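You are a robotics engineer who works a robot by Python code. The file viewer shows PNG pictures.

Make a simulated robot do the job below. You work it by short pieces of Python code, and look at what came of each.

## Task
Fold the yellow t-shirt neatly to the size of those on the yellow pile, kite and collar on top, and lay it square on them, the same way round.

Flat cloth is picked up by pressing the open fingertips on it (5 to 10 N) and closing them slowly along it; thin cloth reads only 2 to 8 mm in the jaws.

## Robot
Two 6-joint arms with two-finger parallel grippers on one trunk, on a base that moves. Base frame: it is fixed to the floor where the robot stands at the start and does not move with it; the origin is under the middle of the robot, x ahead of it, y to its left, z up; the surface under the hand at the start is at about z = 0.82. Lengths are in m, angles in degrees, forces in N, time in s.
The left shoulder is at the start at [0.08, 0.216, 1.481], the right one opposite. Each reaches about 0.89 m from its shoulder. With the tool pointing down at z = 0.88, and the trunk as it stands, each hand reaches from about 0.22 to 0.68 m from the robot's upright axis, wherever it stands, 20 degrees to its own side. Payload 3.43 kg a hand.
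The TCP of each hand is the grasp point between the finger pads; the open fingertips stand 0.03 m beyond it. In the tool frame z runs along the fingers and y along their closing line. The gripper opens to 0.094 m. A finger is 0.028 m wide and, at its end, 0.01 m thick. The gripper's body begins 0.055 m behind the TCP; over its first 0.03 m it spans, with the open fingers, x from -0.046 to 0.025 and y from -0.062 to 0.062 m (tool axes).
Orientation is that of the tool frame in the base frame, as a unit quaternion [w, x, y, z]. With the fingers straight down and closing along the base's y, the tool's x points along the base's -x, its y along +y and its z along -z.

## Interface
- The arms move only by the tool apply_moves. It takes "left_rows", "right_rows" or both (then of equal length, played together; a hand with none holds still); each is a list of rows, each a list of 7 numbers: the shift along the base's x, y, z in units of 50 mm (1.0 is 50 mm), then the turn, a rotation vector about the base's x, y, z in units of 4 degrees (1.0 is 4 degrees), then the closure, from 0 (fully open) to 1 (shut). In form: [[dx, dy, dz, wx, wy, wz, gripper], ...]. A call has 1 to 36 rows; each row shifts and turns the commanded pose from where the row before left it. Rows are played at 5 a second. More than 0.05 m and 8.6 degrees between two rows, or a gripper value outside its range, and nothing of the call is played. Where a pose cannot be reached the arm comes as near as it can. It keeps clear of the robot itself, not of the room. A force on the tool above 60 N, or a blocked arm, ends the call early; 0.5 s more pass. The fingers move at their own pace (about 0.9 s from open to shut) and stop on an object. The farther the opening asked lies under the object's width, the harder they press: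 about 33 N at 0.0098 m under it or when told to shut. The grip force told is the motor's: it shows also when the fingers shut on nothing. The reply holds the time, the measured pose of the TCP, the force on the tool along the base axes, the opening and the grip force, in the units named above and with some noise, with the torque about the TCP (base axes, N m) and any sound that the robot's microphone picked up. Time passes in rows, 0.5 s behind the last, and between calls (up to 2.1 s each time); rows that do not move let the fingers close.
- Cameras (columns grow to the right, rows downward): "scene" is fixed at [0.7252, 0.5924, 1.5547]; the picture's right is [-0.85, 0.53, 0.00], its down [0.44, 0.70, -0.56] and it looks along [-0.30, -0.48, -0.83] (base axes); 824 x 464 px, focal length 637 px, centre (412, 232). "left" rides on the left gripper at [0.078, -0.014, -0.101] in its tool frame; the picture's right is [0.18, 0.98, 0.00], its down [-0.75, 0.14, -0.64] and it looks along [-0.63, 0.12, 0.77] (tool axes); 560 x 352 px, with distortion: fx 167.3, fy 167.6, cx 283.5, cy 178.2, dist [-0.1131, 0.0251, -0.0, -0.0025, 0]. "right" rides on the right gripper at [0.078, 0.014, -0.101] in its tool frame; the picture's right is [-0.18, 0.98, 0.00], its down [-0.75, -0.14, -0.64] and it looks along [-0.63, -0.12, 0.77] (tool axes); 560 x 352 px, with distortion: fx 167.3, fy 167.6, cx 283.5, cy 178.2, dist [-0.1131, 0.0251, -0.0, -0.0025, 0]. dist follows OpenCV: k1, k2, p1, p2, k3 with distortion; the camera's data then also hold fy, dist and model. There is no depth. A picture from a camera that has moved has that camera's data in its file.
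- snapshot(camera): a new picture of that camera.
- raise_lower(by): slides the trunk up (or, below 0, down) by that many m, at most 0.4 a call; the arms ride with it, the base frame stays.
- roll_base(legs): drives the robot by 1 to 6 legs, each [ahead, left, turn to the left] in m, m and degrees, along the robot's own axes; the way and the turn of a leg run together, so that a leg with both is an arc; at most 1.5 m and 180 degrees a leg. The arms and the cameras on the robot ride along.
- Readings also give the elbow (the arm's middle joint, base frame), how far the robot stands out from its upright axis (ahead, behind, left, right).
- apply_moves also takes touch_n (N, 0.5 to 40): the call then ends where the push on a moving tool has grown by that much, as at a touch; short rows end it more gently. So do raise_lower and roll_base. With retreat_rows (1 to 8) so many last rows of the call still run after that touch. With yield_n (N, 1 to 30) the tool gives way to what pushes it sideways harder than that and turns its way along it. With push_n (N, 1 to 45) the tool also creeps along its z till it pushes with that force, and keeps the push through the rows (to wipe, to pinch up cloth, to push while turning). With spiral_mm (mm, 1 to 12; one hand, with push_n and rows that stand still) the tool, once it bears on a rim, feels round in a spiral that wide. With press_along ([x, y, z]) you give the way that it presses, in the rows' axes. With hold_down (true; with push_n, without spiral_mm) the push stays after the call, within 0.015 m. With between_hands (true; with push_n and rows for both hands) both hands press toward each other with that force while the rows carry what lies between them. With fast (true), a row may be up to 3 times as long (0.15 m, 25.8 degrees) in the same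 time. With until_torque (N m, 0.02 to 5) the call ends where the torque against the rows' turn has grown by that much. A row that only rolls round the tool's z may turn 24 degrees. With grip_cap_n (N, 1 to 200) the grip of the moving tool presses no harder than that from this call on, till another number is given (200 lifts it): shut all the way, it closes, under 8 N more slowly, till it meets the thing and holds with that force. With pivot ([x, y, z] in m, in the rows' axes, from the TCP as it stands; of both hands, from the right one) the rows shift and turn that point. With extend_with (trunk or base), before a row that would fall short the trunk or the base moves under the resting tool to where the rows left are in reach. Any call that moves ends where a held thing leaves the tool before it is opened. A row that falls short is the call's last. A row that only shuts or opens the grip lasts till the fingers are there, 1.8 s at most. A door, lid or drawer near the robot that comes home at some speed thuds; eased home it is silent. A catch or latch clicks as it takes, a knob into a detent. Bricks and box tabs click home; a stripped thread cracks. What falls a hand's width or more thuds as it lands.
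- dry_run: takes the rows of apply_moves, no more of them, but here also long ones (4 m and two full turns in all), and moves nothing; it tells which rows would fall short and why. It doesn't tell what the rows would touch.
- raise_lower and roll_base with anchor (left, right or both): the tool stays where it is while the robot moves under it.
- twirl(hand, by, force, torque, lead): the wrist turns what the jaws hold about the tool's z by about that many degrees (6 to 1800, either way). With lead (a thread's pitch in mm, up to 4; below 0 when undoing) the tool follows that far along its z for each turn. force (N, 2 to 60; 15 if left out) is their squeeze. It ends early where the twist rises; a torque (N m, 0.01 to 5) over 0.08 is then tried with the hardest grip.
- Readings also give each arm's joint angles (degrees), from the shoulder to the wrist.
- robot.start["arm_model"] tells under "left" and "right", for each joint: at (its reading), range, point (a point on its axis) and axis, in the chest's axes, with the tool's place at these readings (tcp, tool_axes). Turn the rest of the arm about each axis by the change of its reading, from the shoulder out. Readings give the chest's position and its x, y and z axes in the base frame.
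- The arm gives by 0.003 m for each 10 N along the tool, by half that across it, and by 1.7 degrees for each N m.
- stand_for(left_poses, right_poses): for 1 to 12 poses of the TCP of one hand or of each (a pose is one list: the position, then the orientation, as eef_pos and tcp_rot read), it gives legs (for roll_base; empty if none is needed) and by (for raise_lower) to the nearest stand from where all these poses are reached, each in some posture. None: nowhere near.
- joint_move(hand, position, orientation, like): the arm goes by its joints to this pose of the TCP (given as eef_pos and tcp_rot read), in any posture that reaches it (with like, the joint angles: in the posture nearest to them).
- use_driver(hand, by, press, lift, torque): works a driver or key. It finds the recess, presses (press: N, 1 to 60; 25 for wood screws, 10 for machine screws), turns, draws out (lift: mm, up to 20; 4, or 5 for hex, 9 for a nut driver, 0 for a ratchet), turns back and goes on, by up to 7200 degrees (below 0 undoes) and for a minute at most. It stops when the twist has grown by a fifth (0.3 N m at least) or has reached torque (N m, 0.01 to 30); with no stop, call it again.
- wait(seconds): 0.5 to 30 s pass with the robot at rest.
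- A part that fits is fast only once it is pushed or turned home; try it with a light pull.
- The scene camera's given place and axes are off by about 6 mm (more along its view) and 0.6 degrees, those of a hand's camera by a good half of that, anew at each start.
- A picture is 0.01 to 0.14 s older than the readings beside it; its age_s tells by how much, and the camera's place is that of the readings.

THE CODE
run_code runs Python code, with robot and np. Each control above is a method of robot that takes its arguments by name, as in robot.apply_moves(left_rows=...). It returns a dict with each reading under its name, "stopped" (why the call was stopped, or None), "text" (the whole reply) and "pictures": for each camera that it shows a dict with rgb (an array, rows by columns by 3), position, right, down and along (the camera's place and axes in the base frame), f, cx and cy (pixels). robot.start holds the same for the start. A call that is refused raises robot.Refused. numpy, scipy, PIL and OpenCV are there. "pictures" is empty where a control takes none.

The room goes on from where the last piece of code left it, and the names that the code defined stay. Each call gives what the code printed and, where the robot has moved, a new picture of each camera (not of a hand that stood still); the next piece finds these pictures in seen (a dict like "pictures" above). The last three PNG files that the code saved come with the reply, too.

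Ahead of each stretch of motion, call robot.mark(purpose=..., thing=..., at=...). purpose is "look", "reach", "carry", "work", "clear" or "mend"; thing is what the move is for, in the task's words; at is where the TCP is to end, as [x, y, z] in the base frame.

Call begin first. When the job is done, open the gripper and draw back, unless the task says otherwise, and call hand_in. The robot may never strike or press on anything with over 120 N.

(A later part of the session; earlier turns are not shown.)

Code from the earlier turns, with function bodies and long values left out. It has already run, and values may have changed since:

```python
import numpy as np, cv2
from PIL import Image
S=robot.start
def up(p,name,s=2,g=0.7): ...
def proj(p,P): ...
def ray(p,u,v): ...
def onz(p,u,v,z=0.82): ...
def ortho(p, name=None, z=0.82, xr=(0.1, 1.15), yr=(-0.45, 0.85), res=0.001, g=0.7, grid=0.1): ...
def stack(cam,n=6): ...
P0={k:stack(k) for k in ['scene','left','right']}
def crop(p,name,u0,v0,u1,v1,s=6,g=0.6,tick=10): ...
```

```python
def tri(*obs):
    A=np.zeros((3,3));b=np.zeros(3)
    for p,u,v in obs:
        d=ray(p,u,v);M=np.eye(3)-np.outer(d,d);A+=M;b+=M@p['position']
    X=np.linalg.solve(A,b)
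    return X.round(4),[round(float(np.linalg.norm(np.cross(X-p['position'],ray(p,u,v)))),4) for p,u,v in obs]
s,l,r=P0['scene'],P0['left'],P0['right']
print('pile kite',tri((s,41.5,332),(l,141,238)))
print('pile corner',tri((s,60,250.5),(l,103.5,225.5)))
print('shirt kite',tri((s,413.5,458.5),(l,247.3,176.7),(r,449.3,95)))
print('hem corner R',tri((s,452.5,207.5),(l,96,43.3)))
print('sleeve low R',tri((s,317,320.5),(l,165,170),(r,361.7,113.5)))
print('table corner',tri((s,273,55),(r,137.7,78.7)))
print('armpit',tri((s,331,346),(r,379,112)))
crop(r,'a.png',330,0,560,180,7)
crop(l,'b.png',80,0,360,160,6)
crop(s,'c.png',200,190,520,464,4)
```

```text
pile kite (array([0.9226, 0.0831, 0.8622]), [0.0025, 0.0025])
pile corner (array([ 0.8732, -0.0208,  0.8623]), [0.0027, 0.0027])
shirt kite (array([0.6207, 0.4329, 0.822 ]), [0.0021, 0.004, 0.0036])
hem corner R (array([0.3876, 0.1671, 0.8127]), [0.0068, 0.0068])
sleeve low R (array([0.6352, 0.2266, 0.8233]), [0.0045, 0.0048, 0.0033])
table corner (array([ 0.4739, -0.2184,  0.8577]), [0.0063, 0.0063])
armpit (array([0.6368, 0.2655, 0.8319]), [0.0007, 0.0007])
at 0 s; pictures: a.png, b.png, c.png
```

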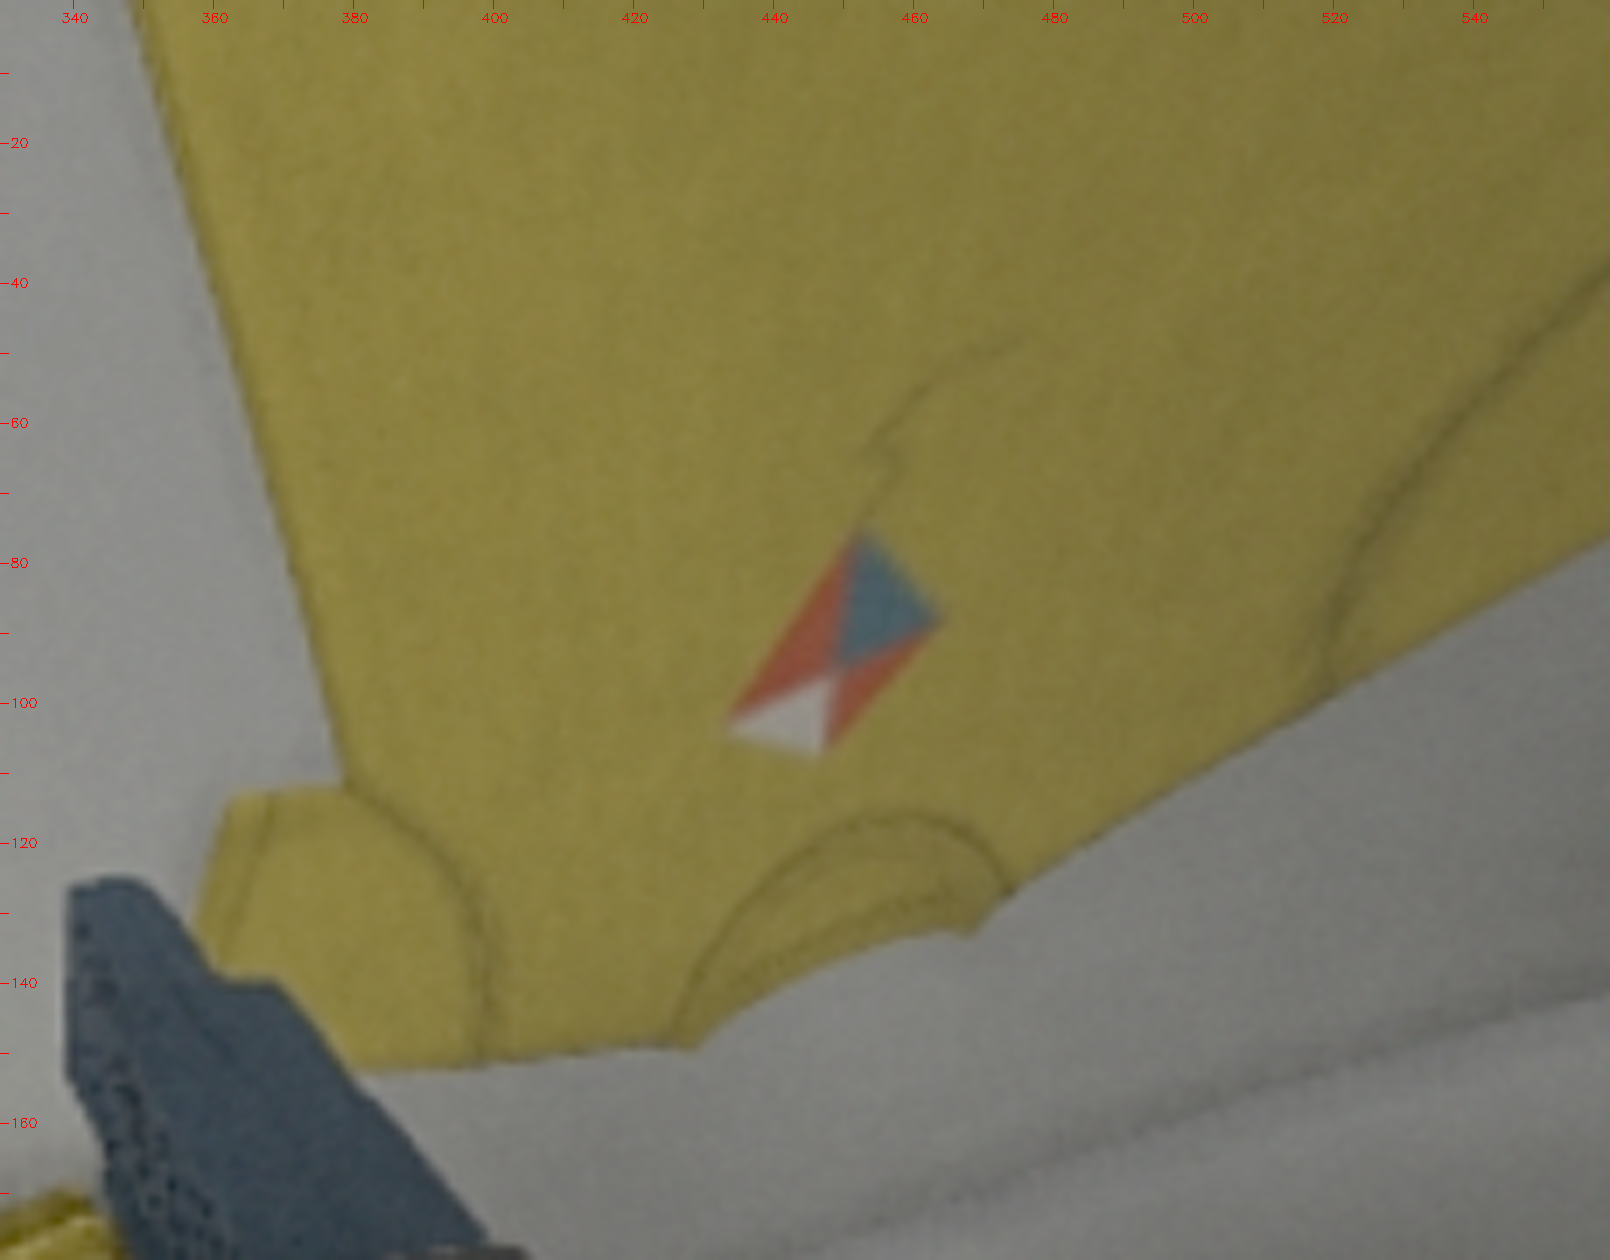

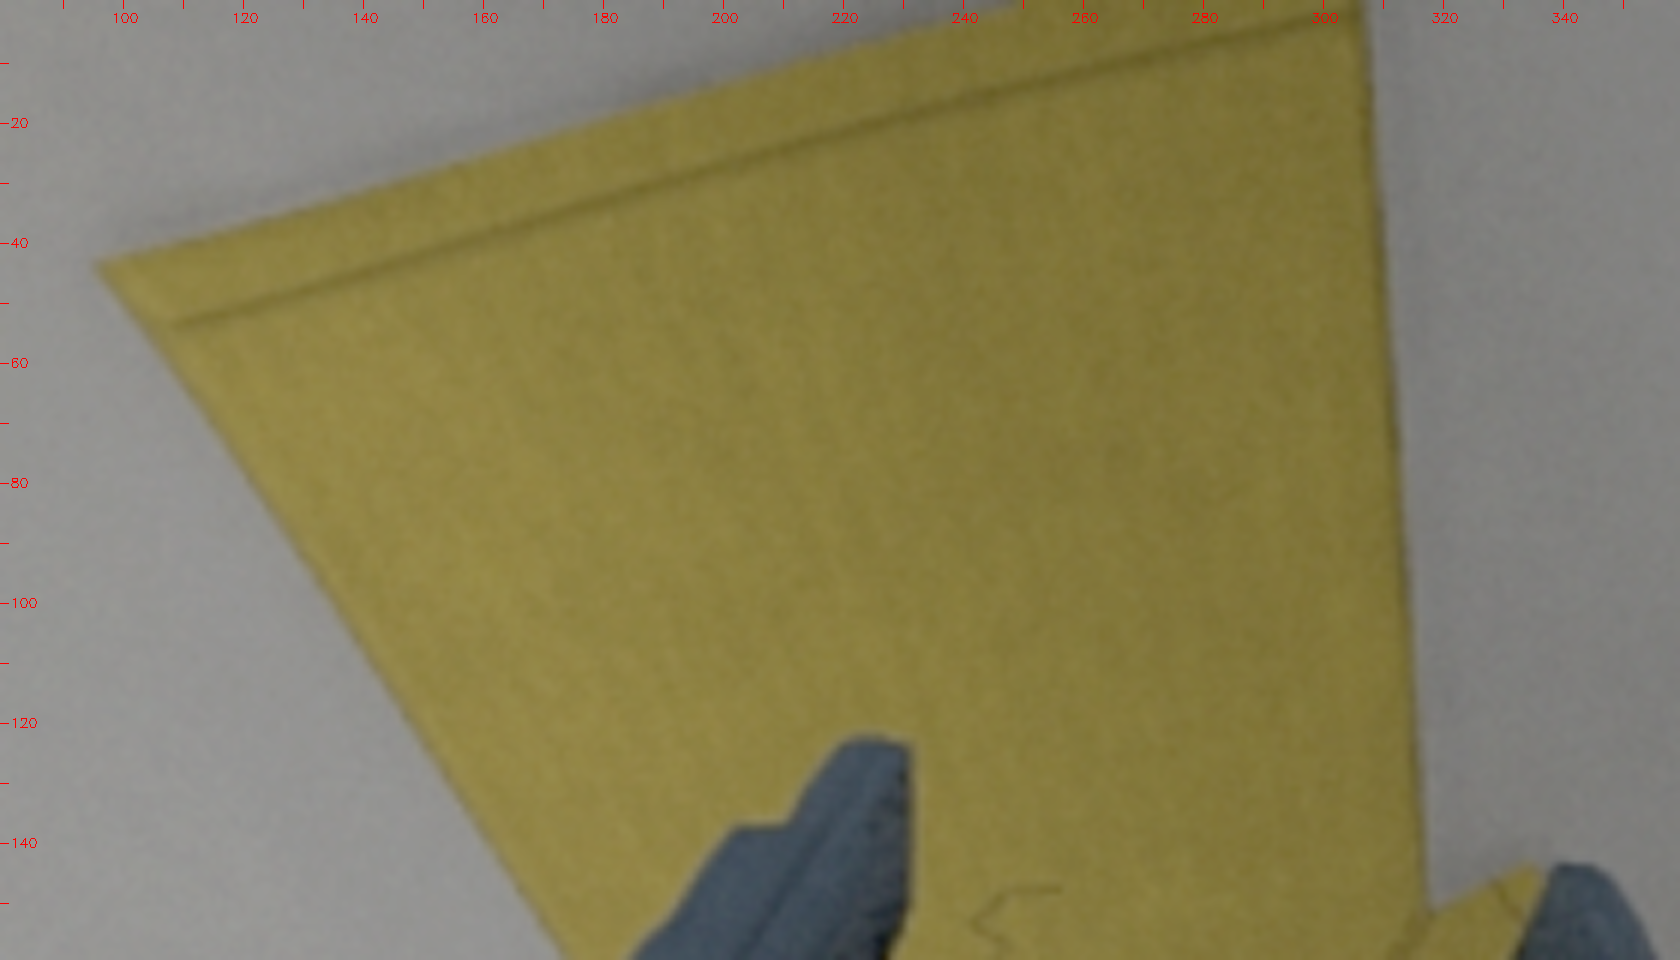

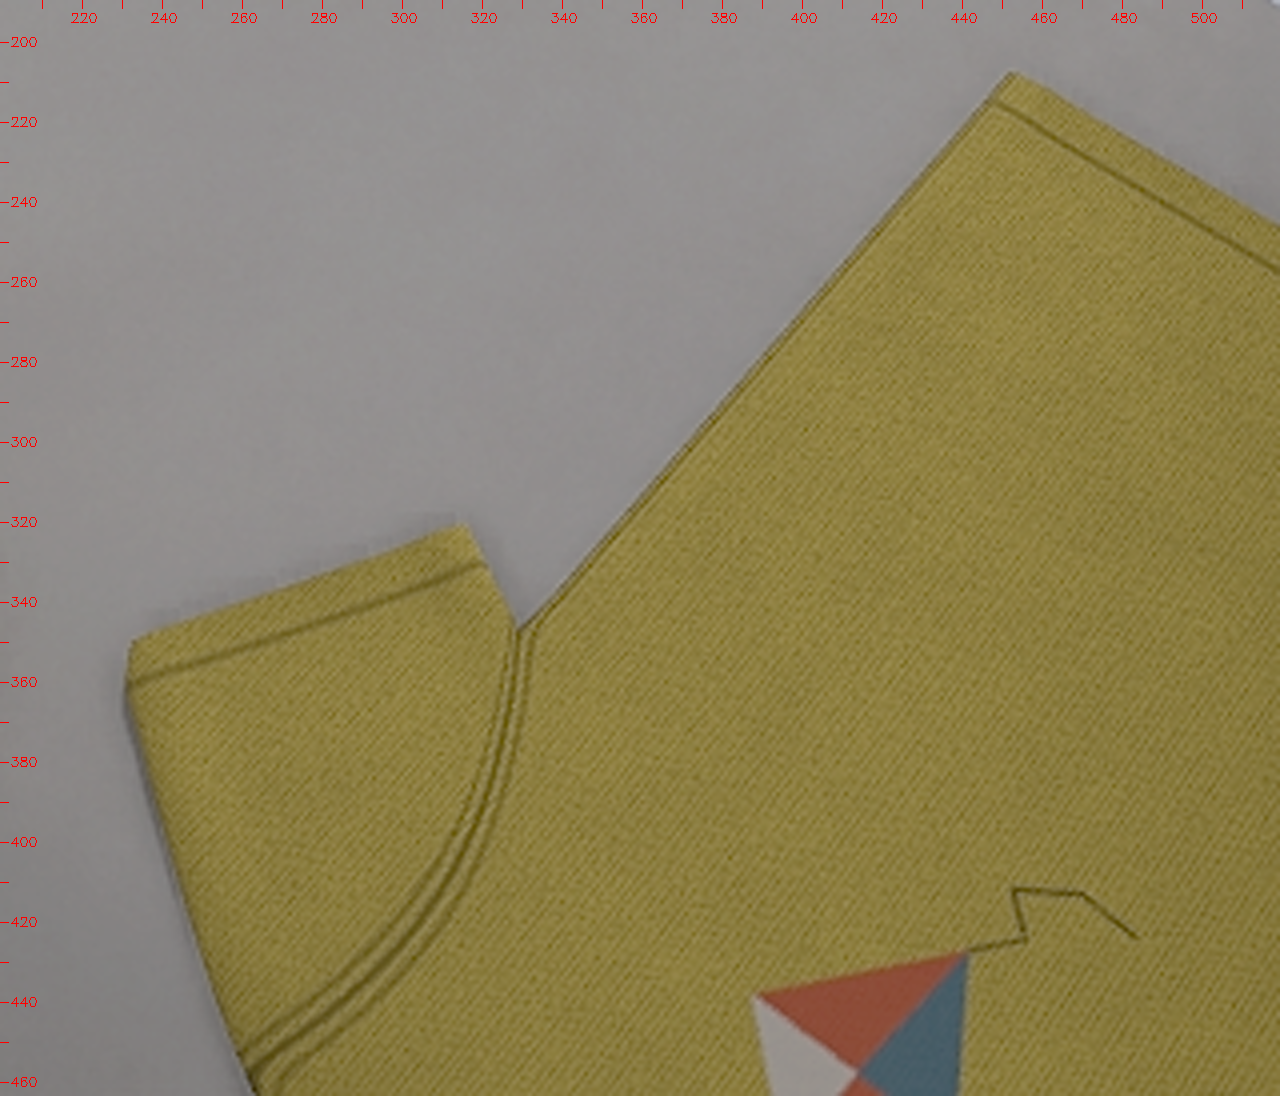

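```python
from scipy.optimize import least_squares
from scipy.spatial.transform import Rotation as Rot
def corr(p,c):
    # c: 6 numbers in the camera's own axes (shift, rotvec)
    q=dict(p); M=np.stack([p['right'],p['down'],p['along']],1)
    U,_,Vt=np.linalg.svd(M); M=U@Vt
    q['position']=p['position']+M@c[:3]
    M2=M@Rot.from_rotvec(c[3:]).as_matrix()
    q['right'],q['down'],q['along']=M2.T
    return q
obs={ 'kite':{'scene':(413.7,457.3),'left':(247.3,176.5),'right':(449.0,95.3)},
 'kitebot':{'scene':(441,427.5),'left':(244.7,162),'right':(452.5,74.7)},
 'kiteR':{'scene':(387,438),'left':(234.5,178.7),'right':(432.8,103.7)},
 'kiteL':{'left':(261,175.3),'right':(464.2,87.3)},
 'kitetop':{'left':(250.5,186.3),'right':(446.8,108.3)},
 'hemR':{'scene':(452,207),'left':(94.7,43.3)},
 'slvlowR':{'scene':(315.7,320),'left':(164.7,170),'right':(362.3,113)},
 'pitR':{'scene':(328.5,347.5),'right':(379,112)},
 'shR':{'scene':(259.5,455.5),'right':(398.5,151.5)},
 'shL':{'left':(307,199),'right':(519.5,98.5)},
 'tail':{'scene':(483.5,423.7),'left':(256.3,147.5),'right':(475.5,48.5)},
 'tcorner':{'scene':(273,55),'right':(137.7,78.7)},
 'pk':{'scene':(41.5,332),'left':(141,238)},
 'pc':{'scene':(60,250.5),'left':(103.5,225.5)},
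}
names=list(obs); cams=['scene','left','right']
X0=np.array([tri(*[(P0[c],*uv) for c,uv in obs[n].items()])[0] for n in names])
def res(x):
    C={c:corr(P0[c],x[6*i:6*i+6]) for i,c in enumerate(cams)}
    zt=x[18]; X=x[19:].reshape(-1,3); o=[]
    for n,Xn in zip(names,X):
        for c,uv in obs[n].items():
            u,v=proj(C[c],Xn); o+=[(u-uv[0])/0.7,(v-uv[1])/0.7]
        if n not in('pk','pc'): o.append((Xn[2]-zt-(0 if n=='tcorner' else 0.002))/0.001)
    o+=list(x[0:3]/[0.004,0.004,0.008])+list(x[3:6]/np.radians(0.45))
    for i in (1,2): o+=list(x[6*i:6*i+3]/0.0025)+list(x[6*i+3:6*i+6]/np.radians(0.25))
    o.append((zt-0.82)/0.004)
    return np.array(o,float)
sol=least_squares(res,np.r_[np.zeros(18),0.82,X0.ravel()])
x=sol.x; print(sol.cost,x[18])
CC={c:x[6*i:6*i+6] for i,c in enumerate(cams)}
for c in cams: print(c,CC[c][:3].round(4),np.degrees(CC[c][3:]).round(2))
for n,X in zip(names,x[19:].reshape(-1,3)): print(n,X.round(4))
C0={c:corr(P0[c],CC[c]) for c in cams}
a=onz(C0['scene'],430,141.3,x[18]);b=onz(C0['scene'],594,232.5,x[18]);c=onz(C0['scene'],273,55,x[18]);d=onz(C0['scene'],0,269.5,x[18])
print(a,b,c,d,np.degrees(np.arctan2(*(b-c)[[1,0]]))-90,np.degrees(np.arctan2(*(d-c)[[1,0]])))
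```

```text
23.689333214623417 0.817858203967531
scene [0.0009 0.0058 0.0103] [-0.39  0.13  0.47]
left [-0.0005  0.0024 -0.0006] [-0.05  0.15 -0.29]
right [-0.0015 -0.0006 -0.0018] [ 0.12 -0.17 -0.02]
kite [0.6232 0.4356 0.8195]
kitebot [0.5797 0.4251 0.8197]
kiteR [0.6372 0.402  0.8195]
kiteL [0.611  0.4658 0.8195]
kitetop [0.6536 0.4435 0.8196]
hemR [0.3932 0.1777 0.8198]
slvlowR [0.6365 0.2291 0.8202]
pitR [0.6403 0.27   0.8197]
shR [0.7655 0.3424 0.8199]
shL [0.6616 0.6013 0.8214]
tail [0.538  0.4473 0.8195]
tcorner [ 0.4648 -0.248   0.8178]
pk [0.9152 0.0962 0.8696]
pc [ 0.8658 -0.0036  0.8704]
[0.35016877 0.05725703 0.8178582 ] [0.25374809 0.31731467 0.8178582 ] [ 0.46513328 -0.24755703  0.8178582 ] [ 0.95193462 -0.06315602  0.8178582 ] 20.516757224149686 20.74675546255231
at 0 s; pictures: none, as the robot has not moved
```

```python
TH=np.radians(20.5); RT=Rot.from_euler('z',TH).as_matrix()   # table axes (u ahead, v left) -> base
def T2B(p): return np.asarray(p,float)@RT.T
def B2T(p): return np.asarray(p,float)@RT
ZT=0.818
def cal(c,p): return corr(p,CC[c])
def orthoT(p,name=None,z=ZT+0.002,ur=(0.3,1.1),vr=(-0.45,0.6),res=0.001,g=0.7,grid=0.05,pts=None):
    us=np.arange(ur[1],ur[0],-res); vs=np.arange(vr[1],vr[0],-res)
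    U,V=np.meshgrid(us,vs,indexing='ij')
    a,b=proj(p,T2B(np.stack([U,V,np.full_like(U,z)],-1)))
    im=cv2.remap(p['rgb'],a.astype(np.float32),b.astype(np.float32),cv2.INTER_CUBIC)
    im=(255*(im/255.)**g).astype(np.uint8)
    if grid:
        ov=im.copy()
        for x in np.arange(np.ceil(ur[0]/grid)*grid,ur[1],grid):
            r=int(round((ur[1]-x)/res)); cv2.line(ov,(0,r),(im.shape[1],r),(0,255,255),1)
        for y in np.arange(np.ceil(vr[0]/grid)*grid,vr[1],grid):
            c=int(round((vr[1]-y)/res)); cv2.line(ov,(c,0),(c,im.shape[0]),(0,255,255),1)
        im=cv2.addWeighted(im,0.8,ov,0.2,0)
        for x in np.arange(np.ceil(ur[0]/grid)*grid,ur[1],grid):
            cv2.putText(im,'%.2f'%x,(2,int(round((ur[1]-x)/res))-2),0,0.42,(255,60,60),1)
        for y in np.arange(np.ceil(vr[0]/grid)*grid,vr[1],grid):
            cv2.putText(im,'%.2f'%y,(int(round((vr[1]-y)/res))+2,12),0,0.42,(255,60,60),1)
    for q in (pts or []):
        cv2.circle(im,(int(round((vr[1]-q[1])/res)),int(round((ur[1]-q[0])/res))),4,(255,0,255),1)
    if name: Image.fromarray(im).save(name)
    return im
def pt(c,u,v,z=ZT+0.002): return B2T(onz(c,u,v,z)).round(4)
s,l,r=C0['scene'],C0['left'],C0['right']
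for n,(c,u,v) in dict(hemR=(s,452,207),pitR=(s,328.5,347.5),slvlowR=(s,315.7,320),slvtopR=(s,232,349.5),shR=(s,259.5,455.5),neckR=(r,428.5,149.5),neckL=(r,468,133.5),neckC=(r,447,137),shL=(r,519.5,98.5),pitL=(l,317.5,152),slvlowL=(l,335,143.5),sideL=(l,306.5,1),hemL=(s,669,345),kite=(s,413.7,457.3),tc=(s,273,55),back=(r,560,141),back2=(r,460,178)).items(): print(n,pt(c,u,v))
for n,(u,v) in dict(c1=(60,250.5),c2=(165,327),neck1=(157,367),neck2=(85,438),c3=(35,452),e=(0,296),e2=(0,421),kite=(41.5,332),kb=(21,310)).items(): print('pile',n,pt(s,u,v,0.868))
print(pt(l,143,251,0.868),pt(l,113,212,ZT),pt(r,283,193,ZT+0.005),pt(r,342,170,ZT+0.005))
orthoT(s,'a.png');orthoT(s,'b.png',z=0.868,ur=(0.7,1.05),vr=(-0.42,-0.02),res=0.0004);orthoT(l,'c.png',ur=(0.3,1.2),vr=(-0.5,0.7))
```

```text
hemR [0.4306 0.0288 0.82  ]
pitR [0.6945 0.0289 0.82  ]
slvlowR [ 0.6761 -0.0082  0.82  ]
slvtopR [ 0.7666 -0.0635  0.82  ]
shR [0.8373 0.052  0.82  ]
neckR [0.8731 0.1384 0.82  ]
neckL [0.876  0.2446 0.82  ]
neckC [0.8569 0.1893 0.82  ]
shL [0.8307 0.3337 0.82  ]
pitL [0.6922 0.3613 0.82  ]
slvlowL [0.677  0.3994 0.82  ]
sideL [0.4442 0.3609 0.82  ]
hemL [0.4438 0.3597 0.82  ]
kite [0.7368 0.1899 0.82  ]
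tc [ 0.3506 -0.3927  0.82  ]
back [1.0318 0.4532 0.82  ]
back2 [1.0584 0.2423 0.82  ]
pile c1 [ 0.8095 -0.3086  0.868 ]
pile c2 [ 0.8013 -0.122   0.868 ]
pile neck1 [ 0.8395 -0.0914  0.868 ]
pile neck2 [ 0.9372 -0.091   0.868 ]
pile c3 [ 0.9773 -0.1207  0.868 ]
pile e [ 0.8921 -0.3119  0.868 ]
pile e2 [ 0.9801 -0.1785  0.868 ]
pile kite [ 0.8909 -0.2317  0.868 ]
pile kb [ 0.8882 -0.2754  0.868 ]
[ 0.9803 -0.3016  0.868 ] [ 0.8066 -0.3165  0.818 ] [ 0.7996 -0.3018  0.823 ] [ 0.8092 -0.1072  0.823 ]
at 0 s; pictures: a.png, b.png, c.png
```

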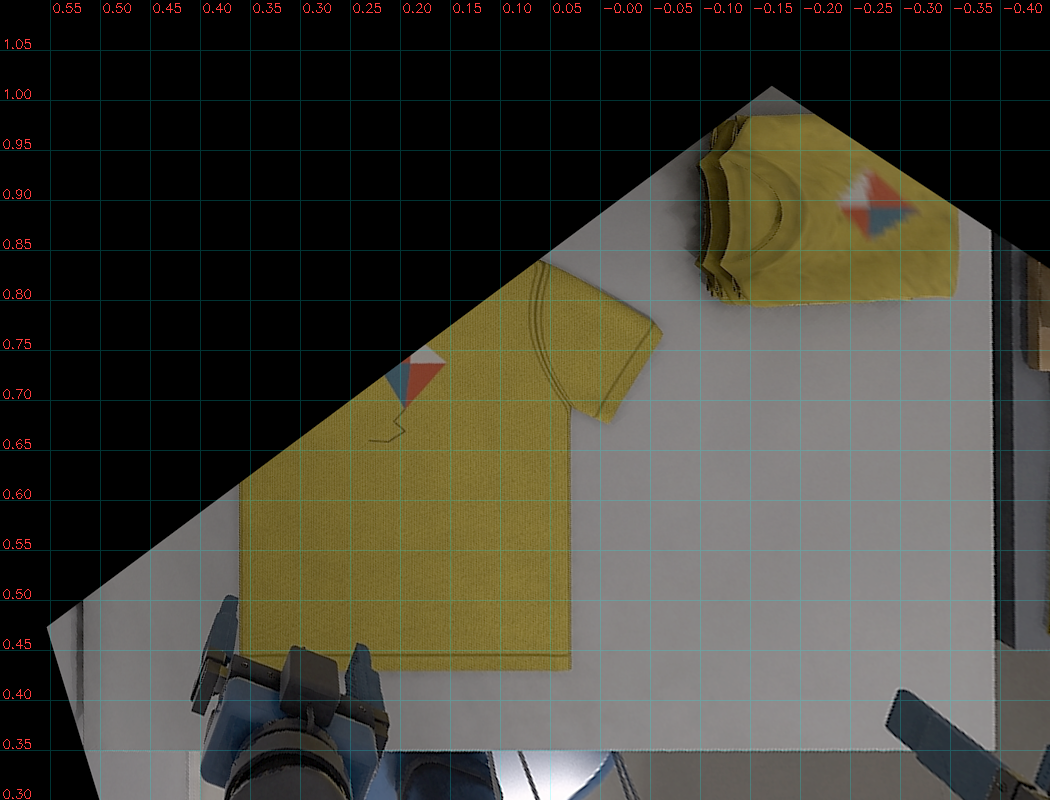

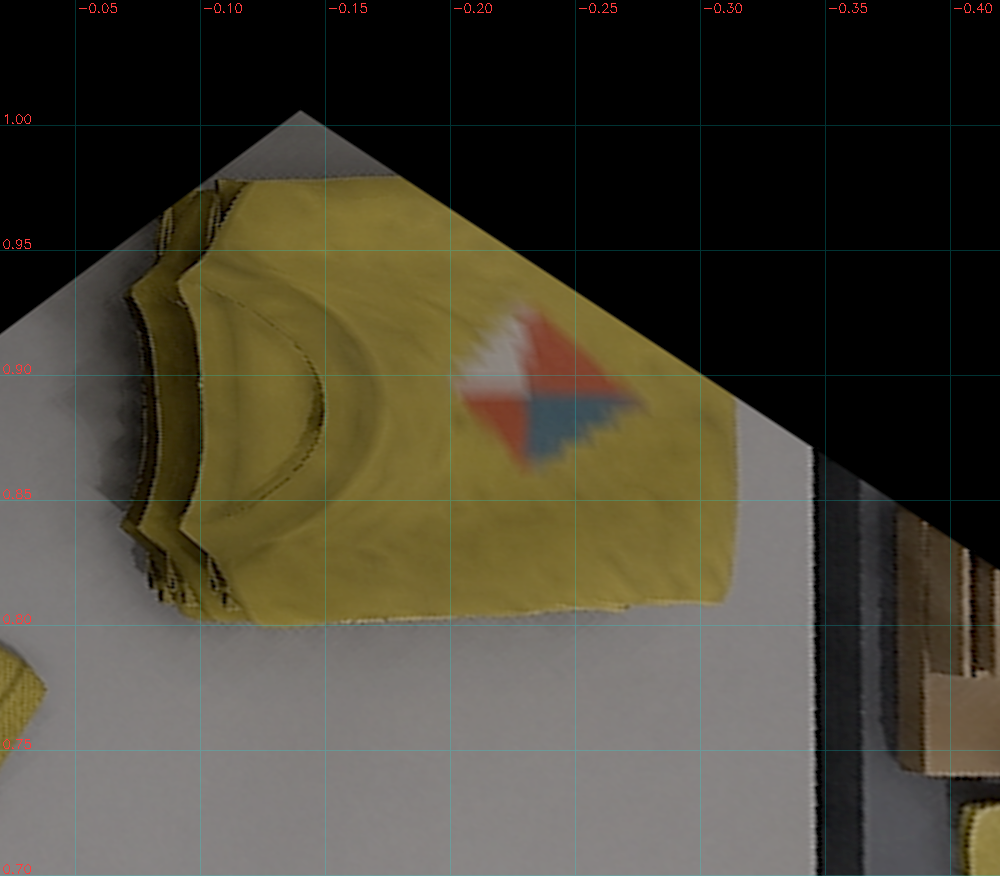

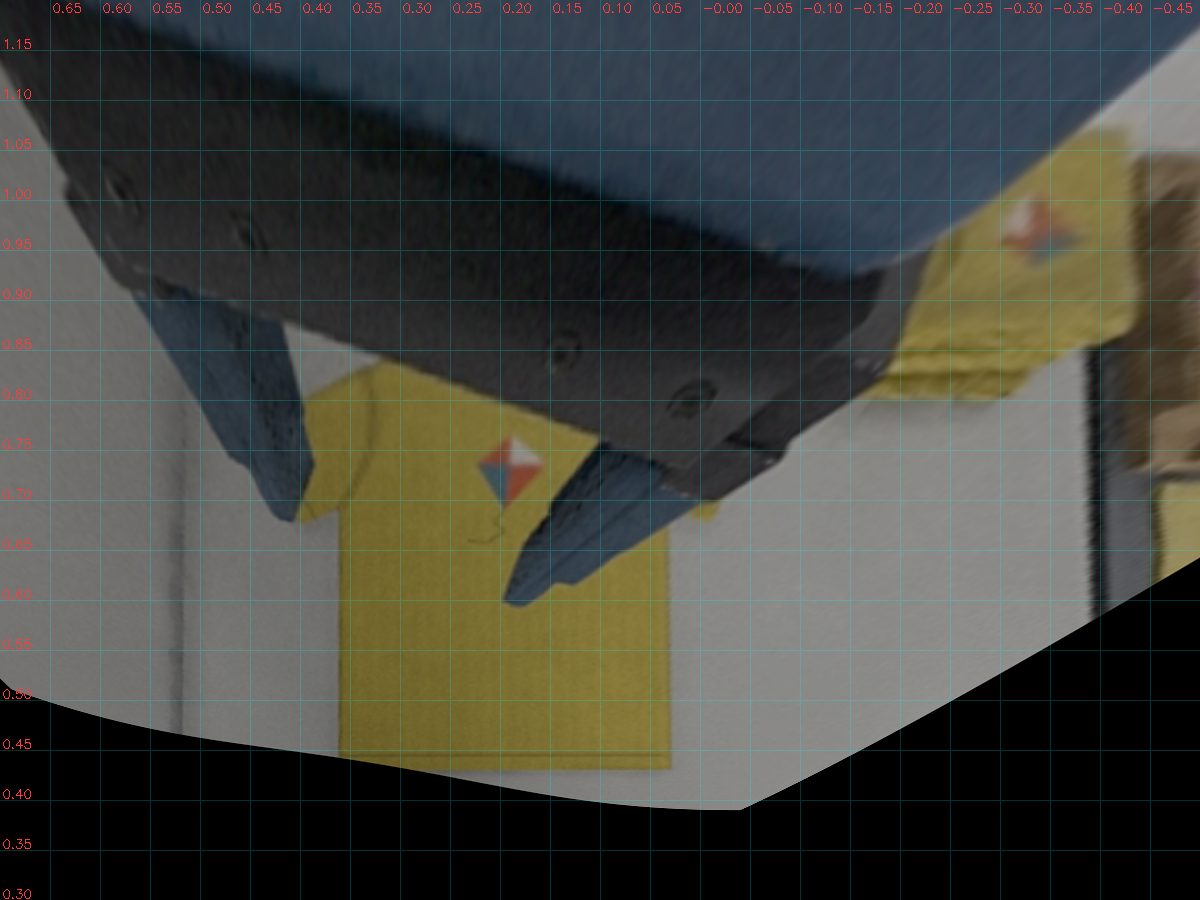

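```python
AM=S['arm_model']
def fk(hand,q):
    m=AM[hand]; R=np.eye(3); t=np.zeros(3); pts=[]
    for i in range(7):
        p=np.array(m['point'][i]); a=np.array(m['axis'][i])
        pts.append(R@p+t)
        if np.linalg.norm(a)<0.5: continue
        Ri=Rot.from_rotvec(a/np.linalg.norm(a)*np.radians(q[i]-m['at'][i])).as_matrix()
        t=t+R@(p-Ri@p); R=R@Ri
    return R@np.array(m['tcp'])+t, R@np.array(m['tool_axes']).T, np.array(pts)
D0=np.diag([-1.,1,-1])
def Rtool(yaw,tilt=(0,0,0)):
    # yaw (deg) in table axes, then a tilt rotvec (deg) in table axes; result in table axes
    return Rot.from_rotvec(np.radians(tilt)).as_matrix()@Rot.from_euler('z',yaw,degrees=True).as_matrix()@D0
def quatB(R): 
    x,y,z,w=Rot.from_matrix(RT@R).as_quat(); return [w,x,y,z]
def pose(p,R): return [float(a) for a in list(T2B(p))+quatB(R)]
for name,L,Rr in [('g1',[pose([0.445,0.282,0.85],Rtool(0))],[pose([0.84,0.282,0.85],Rtool(0))]),
   ('pile',[pose([0.83,-0.11,0.91],Rtool(90)),pose([0.83,-0.3,1.1],Rtool(90))],[pose([0.95,-0.11,0.91],Rtool(90)),pose([0.95,-0.3,1.1],Rtool(90))]),
   ('far',[pose([1.02,0.2,0.85],Rtool(0))],[pose([1.02,-0.1,0.85],Rtool(0))])]:
    try: print(name,robot.stand_for(left_poses=L,right_poses=Rr))
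    except Exception as e: print(name,e)
for tgt in ([0.25,0,0.85],[0.15,0,0.85],[0.08,0,0.85]):
    d=(np.array(tgt)-np.array(S['right_eef_pos']))/0.05/10
    print(tgt,robot.dry_run(right_rows=[list(d)+[0,0,0,0]]*10)['text'])
```

```text
g1 {'stopped': None, 'text': 'legs: None\nby: None', 'legs': None, 'by': None, 'pictures': {}}
pile {'stopped': None, 'text': 'legs: None\nby: None', 'legs': None, 'by': None, 'pictures': {}}
far {'stopped': None, 'text': 'legs: None\nby: None', 'legs': None, 'by': None, 'pictures': {}}
[0.25, 0, 0.85] every row is in reach
[0.15, 0, 0.85] right hand would fall short: row 9, 10 (row 9: the arm would meet the robot's body; short by 0.009 m and 0.0 degrees; no clear posture reaches the last pose from here; it does with the base -0.071 m ahead and 0.071 to the left; it does with the tool turned by [0.0, 30.0, 0.0] degrees about the base axes; with extend_with the robot looks for a place from which the rows are in reach)
[0.08, 0, 0.85] right hand would fall short: row 8, 9, 10 (row 8: the arm would meet the robot's body; short by 0.027 m and 0.0 degrees; no clear posture reaches the last pose from here; it does with the base 0.0 m ahead and 0.2 to the left; with extend_with the robot looks for a place from which the rows are in reach)
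at 0 s; pictures: scene
```

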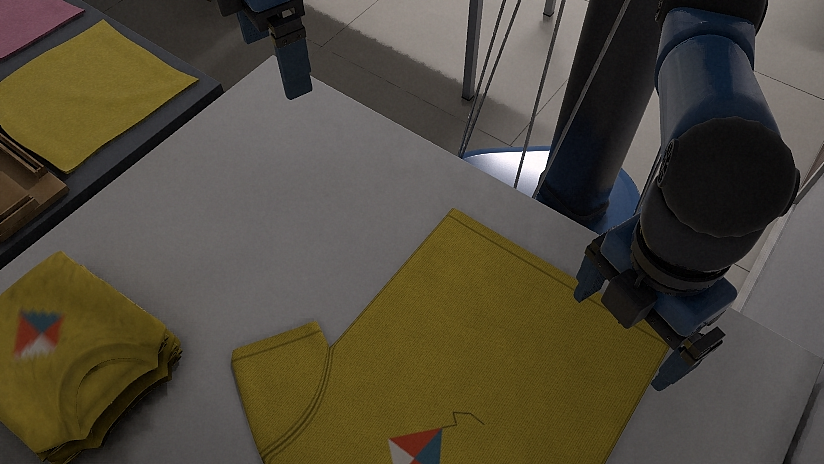

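```python
def stT(o):
    if o['legs'] is None: return None
    x,y,h=0,0,0
    for a,l,t in o['legs']:
        x+=a*np.cos(np.radians(h))-l*np.sin(np.radians(h)); y+=a*np.sin(np.radians(h))+l*np.cos(np.radians(h)); h+=t
    return o['legs'],o['by'],B2T([x,y,0])[:2].round(3),round(h-20.5,1)
for u in (0.7,0.75,0.8,0.85,0.9,0.95,1.0,1.1):
    print(u,'R',stT(robot.stand_for(right_poses=[pose([u,-0.15,0.85],Rtool(0))])),'\n    L',stT(robot.stand_for(left_poses=[pose([u,0.2,0.85],Rtool(0))])),
      '\n    both',stT(robot.stand_for(left_poses=[pose([u,0.25,0.85],Rtool(0))],right_poses=[pose([u,-0.1,0.85],Rtool(0))])))
```

```text
0.7 R ([[0.15, 0.075, 0.0], [0.0, 0.0, 15.0]], -0.2, array([0.167, 0.018]), -5.5) 
    L ([[0.075, 0.0, 0.0]], -0.2, array([ 0.07 , -0.026]), -20.5) 
    both ([[0.15, 0.225, 0.0], [0.0, 0.0, 15.0]], -0.1, array([0.219, 0.158]), -5.5)
0.75 R ([[0.15, 0.15, 0.0], [0.0, 0.0, 15.0]], -0.2, array([0.193, 0.088]), -5.5) 
    L ([[0.15, 0.075, 0.0]], -0.1, array([0.167, 0.018]), -20.5) 
    both ([[0.15, 0.15, 0.0], [0.0, 0.0, 15.0]], -0.2, array([0.193, 0.088]), -5.5)
0.8 R ([[0.15, 0.15, 0.0], [0.0, 0.0, 30.0]], -0.2, array([0.193, 0.088]), 9.5) 
    L ([[0.15, 0.075, 0.0]], -0.2, array([0.167, 0.018]), -20.5) 
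    both ([[0.15, 0.15, 0.0], [0.0, 0.0, 15.0]], -0.2, array([0.193, 0.088]), -5.5)
0.85 R ([[0.15, 0.075, 0.0], [0.0, 0.0, 60.0]], -0.2, array([0.167, 0.018]), 39.5) 
    L ([[0.15, 0.075, 0.0], [0.0, 0.0, -15.0]], -0.2, array([0.167, 0.018]), -35.5) 
    both ([[0.15, 0.225, 0.0], [0.0, 0.0, 15.0]], -0.2, array([0.219, 0.158]), -5.5)
0.9 R ([[0.15, 0.15, 0.0], [0.0, 0.0, 60.0]], -0.2, array([0.193, 0.088]), 39.5) 
    L ([[0.15, 0.15, 0.0], [0.0, 0.0, -15.0]], -0.2, array([0.193, 0.088]), -35.5) 
    both None
0.95 R ([[0.15, 0.075, 0.0], [0.0, 0.0, 60.0]], -0.3, array([0.167, 0.018]), 39.5) 
    L ([[0.15, 0.075, 0.0], [0.0, 0.0, -15.0]], -0.3, array([0.167, 0.018]), -35.5) 
    both None
1.0 R ([[0.15, 0.15, 0.0], [0.0, 0.0, 60.0]], -0.3, array([0.193, 0.088]), 39.5) 
    L ([[0.15, 0.15, 0.0], [0.0, 0.0, -15.0]], -0.3, array([0.193, 0.088]), -35.5) 
    both None
1.1 R None 
    L None 
    both None
at 0 s; pictures: scene
```

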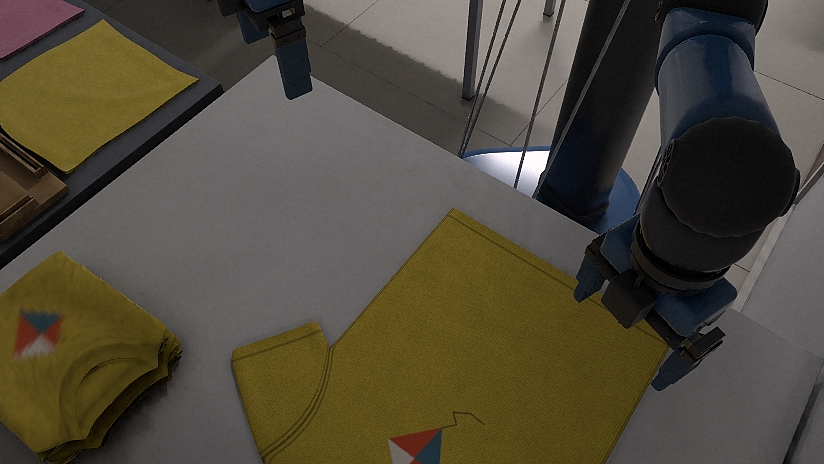

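```python
found=set()
for v in (-0.5,-0.4,-0.3,-0.2,-0.1,0.0,0.1):
  for u in (0.78,0.82,0.86,0.88):
    o=stT(robot.stand_for(left_poses=[pose([u,v+0.2,0.85],Rtool(0))],right_poses=[pose([u,v-0.2,0.85],Rtool(0))]))
    print(u,v,None if o is None else o[1:])
for v in (-0.4,-0.3,-0.2,-0.1):
  for u in (0.9,0.96,1.0,1.04):
    o=stT(robot.stand_for(right_poses=[pose([u,v,0.88],Rtool(0))]))
    o2=stT(robot.stand_for(left_poses=[pose([u,v,0.88],Rtool(0))]))
    print(u,v,None if o is None else o[1:],None if o2 is None else o2[1:])
```

```text
0.78 -0.5 (-0.2, array([ 0.282, -0.746]), -5.5)
0.82 -0.5 (-0.2, array([ 0.282, -0.746]), -5.5)
0.86 -0.5 None
0.88 -0.5 None
0.78 -0.4 None
0.82 -0.4 None
0.86 -0.4 None
0.88 -0.4 None
0.78 -0.3 None
0.82 -0.3 None
0.86 -0.3 None
0.88 -0.3 None
0.78 -0.2 None
0.82 -0.2 None
0.86 -0.2 None
0.88 -0.2 None
0.78 -0.1 (-0.2, array([0.193, 0.088]), -20.5)
0.82 -0.1 None
0.86 -0.1 None
0.88 -0.1 None
0.78 0.0 (-0.2, array([0.193, 0.088]), -5.5)
0.82 0.0 (-0.2, array([0.193, 0.088]), -5.5)
0.86 0.0 None
0.88 0.0 None
0.78 0.1 (-0.2, array([0.219, 0.158]), -5.5)
0.82 0.1 (-0.2, array([0.219, 0.158]), -5.5)
0.86 0.1 (-0.2, array([0.219, 0.158]), -5.5)
0.88 0.1 None
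0.9 -0.4 (-0.3, array([ 0.114, -0.123]), 39.5) (-0.1, array([ 0.282, -0.746]), -35.5)
0.96 -0.4 None (-0.2, array([ 0.282, -0.746]), -35.5)
1.0 -0.4 None (-0.2, array([ 0.282, -0.746]), -35.5)
1.04 -0.4 None None
0.9 -0.3 (-0.2, array([0.167, 0.018]), 39.5) (-0.2, array([ 0.282, -0.746]), -20.5)
0.96 -0.3 (-0.3, array([0.167, 0.018]), 39.5) None
1.0 -0.3 None None
1.04 -0.3 None None
0.9 -0.2 (-0.2, array([0.193, 0.088]), 39.5) (-0.2, array([0.167, 0.018]), -80.5)
0.96 -0.2 (-0.2, array([0.193, 0.088]), 39.5) (-0.2, array([0.167, 0.018]), -80.5)
1.0 -0.2 None None
1.04 -0.2 None None
0.9 -0.1 (-0.2, array([0.193, 0.088]), 39.5) (-0.2, array([0.167, 0.018]), -80.5)
0.96 -0.1 (-0.2, array([0.193, 0.088]), 39.5) (-0.2, array([0.193, 0.088]), -80.5)
1.0 -0.1 (-0.3, array([0.193, 0.088]), 39.5) (-0.3, array([0.167, 0.018]), -80.5)
1.04 -0.1 None None
at 0 s; pictures: scene
```

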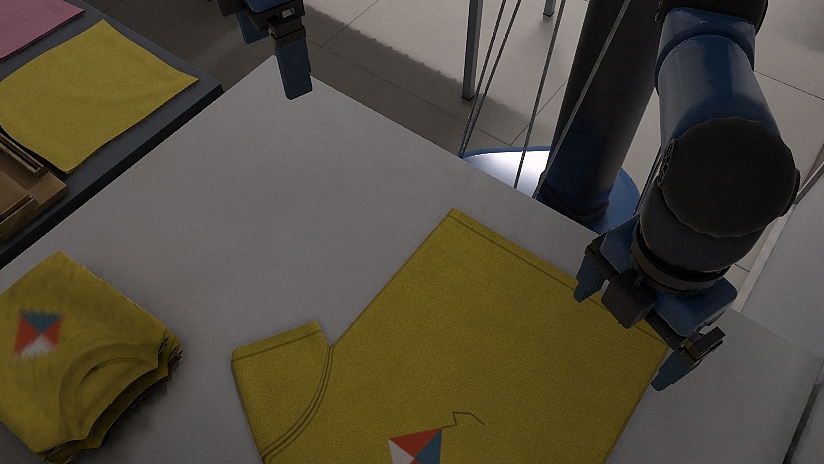

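```python
def ik(hand,p,R,q0=None):
    m=AM[hand]; rg=np.array(m['range'],float); idx=[0,1,3,4,5,6]
    def full(x): q=np.zeros(7); q[idx]=x; return q
    def f(x):
        t,Rr,_=fk(hand,full(x)); return np.r_[(t-p),0.2*Rot.from_matrix(R@Rr.T).as_rotvec()]
    if q0 is None:
        sh=np.array(m['point'][1]); w=p-R[:,2]*0.205; az=np.degrees(np.arctan2(*(w-sh)[[1,0]]))
        yaw=np.degrees(np.arctan2(-R[1,0],-R[0,0])); j7=(yaw-az+180)%360-180
        q0=np.array([az if hand=='left' else -az,30,0,70,0,-90,j7 if hand=='left' else j7])
        q0[6]=j7 if hand=='left' else j7
        q0[6]=-(-j7) if hand=='left' else j7
    best=None
    for sg in (1,-1):
        x0=np.array(q0,float)[idx]; x0[-1]*=sg
        x0=np.clip(x0,rg[idx,0]+.1,rg[idx,1]-.1)
        s=least_squares(f,x0,bounds=(rg[idx,0],rg[idx,1]),xtol=1e-6,ftol=1e-8,gtol=1e-10,x_scale=50,max_nfev=60)
        if best is None or s.cost<best.cost: best=s
        if s.cost<1e-7: break
    return full(best.x),np.sqrt(2*best.cost)
def segd(a,b,c,d):
    s=np.linspace(0,1,14)[:,None]; A=a+(b-a)*s; B=c+(d-c)*s
    return np.min(np.linalg.norm(A[:,None]-B[None],axis=2))
def body(st):  # st=(u,v,heading,dz) in table axes
    return Rot.from_euler('z',st[2],degrees=True).as_matrix(),np.array([st[0],st[1],1.4803+st[3]])
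def arm(hand,st,p,R,q0=None):
    Rb,tb=body(st); q,e=ik(hand,Rb.T@(np.array(p)-tb),Rb.T@R,q0)
    t,Rr,pts=fk(hand,q); pts=pts@Rb.T+tb; t=Rb@t+tb; Rr=Rb@Rr
    caps=[(pts[1],pts[3],0.055),(pts[3],pts[5],0.045),(pts[5],t-Rr[:,2]*0.12,0.045),
          (t+Rr@[-0.01,-0.04,-0.09],t+Rr@[-0.01,0.04,-0.09],0.037),(t+Rr@[0.05,0,-0.11],t+Rr@[0.078,0,-0.11],0.028),(t+Rr@[0,0,0.02],t+Rr@[0,0,-0.06],0.02)]
    return q,e,caps
def check(name,st,pl,Rl,pr,Rr,q0=(None,None),pr_=True):
    ql,el,cl=arm('left',st,pl,Rl,q0[0]); qr,er,cr=arm('right',st,pr,Rr,q0[1])
    d=min(segd(a[0],a[1],b[0],b[1])-a[2]-b[2] for a in cl for b in cr)
    ax=(np.array([st[0],st[1],0.5]),np.array([st[0],st[1],1.5+st[3]]))
    db=min(segd(a[0],a[1],*ax)-a[2]-0.11 for a in cl[1:]+cr[1:])
    ez=min(cl[0][1][2],cr[0][1][2]); vw=max(max(c[0][1],c[1][1])+c[2] for c in cl)
    if pr_: print(f'{name:10s} errL {el:.3f} errR {er:.3f} gap {d:.3f} body {db:.3f} elbz {ez:.3f} vmax {vw:.2f}',ql[[0,1,3,4,5,6]].round(0),qr[[0,1,3,4,5,6]].round(0))
    return ql,qr
zg=0.85
import time;t0=time.time()
for st in [(0.17,0.10,35,-0.15),(0.17,0.10,25,-0.15),(0.15,0.08,30,-0.2),(0.19,0.08,30,-0.1)]:
    print(st)
    check('g1',st,[0.447,0.282,zg],Rtool(0),[0.84,0.282,zg],Rtool(0))
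    check('g1 up',st,[0.447,0.25,1.15],Rtool(0,(45,0,0)),[0.84,0.25,1.15],Rtool(0,(45,0,0)))
print(time.time()-t0)
```

```text
(0.17, 0.1, 35, -0.15)
g1         errL 0.000 errR 0.000 gap 0.115 body 0.060 elbz 0.967 vmax 0.38 [ -42.   -1.  114.    0. -113.    7.] [  2.  38.  55.   0. -94.  33.]
g1 up      errL 0.113 errR 0.000 gap 0.033 body -0.012 elbz 0.990 vmax 0.38 [ -72.   15.  128.  -84. -115.  -34.] [  19.   41.   98.   48. -114.   46.]
(0.17, 0.1, 25, -0.15)
g1         errL 0.000 errR 0.000 gap 0.132 body 0.070 elbz 0.966 vmax 0.39 [ -34.   -7.  120.    0. -113.    9.] [ -9.  50.  35.   0. -84.  34.]
g1 up      errL 0.125 errR 0.000 gap 0.053 body 0.005 elbz 0.982 vmax 0.38 [ -67.   11.  134.  -88. -115.  -36.] [   7.   45.   90.   46. -110.   44.]
(0.15, 0.08, 30, -0.2)
g1         errL 0.020 errR 0.000 gap 0.134 body 0.068 elbz 0.917 vmax 0.36 [ -34.   -2.  122.    0. -115.    4.] [ -4.  50.  43.   0. -93.  34.]
g1 up      errL 0.110 errR 0.000 gap 0.037 body 0.006 elbz 0.961 vmax 0.36 [ -66.   23.  130.  -94. -115.  -49.] [  11.   51.   88.   47. -113.   47.]
(0.19, 0.08, 30, -0.1)
g1         errL 0.000 errR 0.000 gap 0.153 body 0.069 elbz 1.017 vmax 0.36 [ -35.   -9.  113.    0. -104.    5.] [ -6.  45.  34.   0. -79.  36.]
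g1 up      errL 0.113 errR 0.000 gap 0.081 body 0.004 elbz 1.020 vmax 0.36 [ -66.    2.  134.  -74. -115.  -23.] [  10.   36.   96.   44. -107.   43.]
0.4268310070037842
at 0 s; pictures: none, as the robot has not moved
```

```python
st0=(0,0,-20.5,0); st1=(0.14,0.12,30,0)
pl=[0.46,0.283,1.00]; Rl=Rtool(0); pr=[0.68,-0.07,1.06]; Rr=Rtool(0,(0,-25,0))
q=(None,None)
for s_ in np.linspace(0,1,6):
    st=tuple(np.array(st0)*(1-s_)+np.array(st1)*s_); q=check('drive',st,pl,Rl,pr,Rr,q)
q=check('above',st1,[0.449,0.283,1.0],Rtool(0),[0.832,0.283,1.0],Rtool(0),q)
st1b=(0.14,0.12,30,-0.13)
q=check('g1',st1b,[0.449,0.283,0.848],Rtool(0),[0.832,0.283,0.848],Rtool(0),q)
L=0.383
def pair(c,phi,th,L=L):
    # c = middle between the fingertips; returns TCP poses
    e=np.array([np.cos(np.radians(phi)),np.sin(np.radians(phi)),0])
    R=Rot.from_euler('z',phi,degrees=True).as_matrix()@Rtool(0,(th,0,0))
    c=np.array(c,float)-R[:,2]*0.03
    return c-e*L/2,R,c+e*L/2,R
from scipy.interpolate import PchipInterpolator as PI
key=np.array([[0.6405,0.283,0.818,0,0],[0.645,0.283,0.87,0,0],[0.69,0.30,0.97,-20,15],[0.73,0.34,1.08,-45,38],[0.74,0.40,1.17,-60,55]])
f=PI(np.arange(len(key)),key)
for t in np.linspace(0,4,9):
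    k=f(t); q=check('lift',st1b,*pair(k[:3],k[3],k[4]),q)
st2=(0.08,0.09,0,-0.13)
Rb1,tb1=body(st1b);Rb2,tb2=body(st2)
c2=Rb2@Rb1.T@(key[-1,:3]-tb1)+tb2; print(c2)
for t in np.linspace(0,1,7):
    c=np.array([0.85,0.10,1.17])*(1-t)+t*np.array([0.45,0.10,0.835]); q=check('lay',st2,*pair(c,-90,55-10*t),q)
```

```text
drive      errL 0.000 errR 0.000 gap 0.242 body 0.093 elbz 1.117 vmax 0.36 [  40.   -2.  115.   -0. -113.  -19.] [-36.  49.  44.  -7. -68.  16.]
drive      errL 0.000 errR 0.000 gap 0.258 body 0.084 elbz 1.116 vmax 0.36 [  21.   -4.  116.    0. -113.  -11.] [-25.  33.  73.  -6. -81.  14.]
drive      errL 0.000 errR 0.000 gap 0.258 body 0.082 elbz 1.117 vmax 0.36 [   4.   -3.  116.    0. -113.   -4.] [-12.  21.  92.  -5. -89.  11.]
drive      errL 0.000 errR 0.000 gap 0.258 body 0.080 elbz 1.117 vmax 0.36 [ -12.   -2.  114.    0. -113.    3.] [  2.  10. 108.  -3. -93.   7.]
drive      errL 0.000 errR 0.000 gap 0.249 body 0.074 elbz 1.118 vmax 0.38 [ -27.    1.  112.    0. -112.    7.] [ 18.   0. 120.  -1. -95.   1.]
drive      errL 0.000 errR 0.000 gap 0.218 body 0.062 elbz 1.116 vmax 0.40 [ -40.    3.  109.    0. -112.   10.] [ 39.  -8. 128.   4. -96.  -8.]
above      errL 0.000 errR 0.000 gap 0.104 body 0.061 elbz 1.119 vmax 0.40 [ -40.    1.  111.    0. -112.   10.] [ -1.  46.  42.   0. -88.  31.]
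g1         errL 0.000 errR 0.000 gap 0.113 body 0.063 elbz 0.988 vmax 0.40 [ -40.    1.  108.    0. -108.   10.] [ -1.  47.  35.   0. -82.  31.]
lift       errL 0.000 errR 0.000 gap 0.113 body 0.063 elbz 0.988 vmax 0.40 [ -40.    1.  108.    0. -108.   10.] [ -1.  47.  35.   0. -82.  31.]
lift       errL 0.000 errR 0.000 gap 0.104 body 0.063 elbz 0.989 vmax 0.40 [ -40.    1.  111.    0. -112.   10.] [ -1.  46.  41.   0. -87.  31.]
lift       errL 0.008 errR 0.000 gap 0.102 body 0.063 elbz 0.990 vmax 0.40 [ -40.    2.  115.    0. -115.   10.] [ -1.  46.  47.   0. -93.  31.]
lift       errL 0.031 errR 0.000 gap 0.125 body 0.065 elbz 0.992 vmax 0.40 [ -39.    4.  118.   -6. -115.   -2.] [  3.  44.  58.   4. -99.  35.]
lift       errL 0.038 errR 0.000 gap 0.157 body 0.070 elbz 0.999 vmax 0.41 [ -36.    9.  120.  -18. -115.  -25.] [   9.   41.   73.   12. -104.   45.]
lift       errL 0.020 errR 0.000 gap 0.210 body 0.089 elbz 1.014 vmax 0.44 [ -32.   17.  120.  -27. -115.  -48.] [  13.   36.   90.   17. -105.   57.]
lift       errL 0.000 errR 0.000 gap 0.231 body 0.119 elbz 1.031 vmax 0.50 [ -26.   23.  121.  -26. -111.  -65.] [  14.   31.  105.   18. -102.   70.]
lift       errL 0.000 errR 0.000 gap 0.231 body 0.145 elbz 1.039 vmax 0.55 [ -19.   25.  122.  -19. -103.  -76.] [ 11.  28. 116.  13. -99.  80.]
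lift       errL 0.000 errR 0.000 gap 0.231 body 0.174 elbz 1.046 vmax 0.60 [-12.  28. 122. -10. -95. -84.] [  5.  28. 123.   4. -96.  88.]
[0.73961524 0.03248711 1.17      ]
lay        errL 0.000 errR 0.000 gap 0.231 body 0.237 elbz 1.093 vmax 0.40 [ -2.  39.  99.  -1. -83. -89.] [ -4.  39.  98.  -3. -83.  93.]
lay        errL 0.000 errR 0.000 gap 0.231 body 0.186 elbz 1.043 vmax 0.40 [ -2.  27. 111.  -1. -85. -89.] [ -5.  27. 111.  -4. -85.  93.]
lay        errL 0.000 errR 0.000 gap 0.231 body 0.133 elbz 1.007 vmax 0.40 [ -2.  14. 121.  -2. -83. -88.] [ -5.  14. 121.  -4. -83.  94.]
lay        errL 0.000 errR 0.000 gap 0.231 body 0.088 elbz 0.988 vmax 0.40 [ -3.  -0. 128.  -2. -78. -88.] [ -6.   0. 128.  -5. -78.  95.]
lay        errL 0.000 errR 0.000 gap 0.231 body 0.066 elbz 0.989 vmax 0.40 [ -3. -14. 131.  -3. -69. -87.] [ -8. -13. 131.  -6. -69.  97.]
lay        errL 0.000 errR 0.000 gap 0.231 body 0.066 elbz 1.009 vmax 0.40 [ -4. -27. 131.  -4. -58. -85.] [-10. -26. 131.  -9. -58. 102.]
lay        errL 0.000 errR 0.000 gap 0.231 body 0.069 elbz 1.039 vmax 0.40 [ -6. -38. 127.  -6. -45. -81.] [-15. -37. 127. -15. -47. 111.]
at 0 s; pictures: none, as the robot has not moved
```

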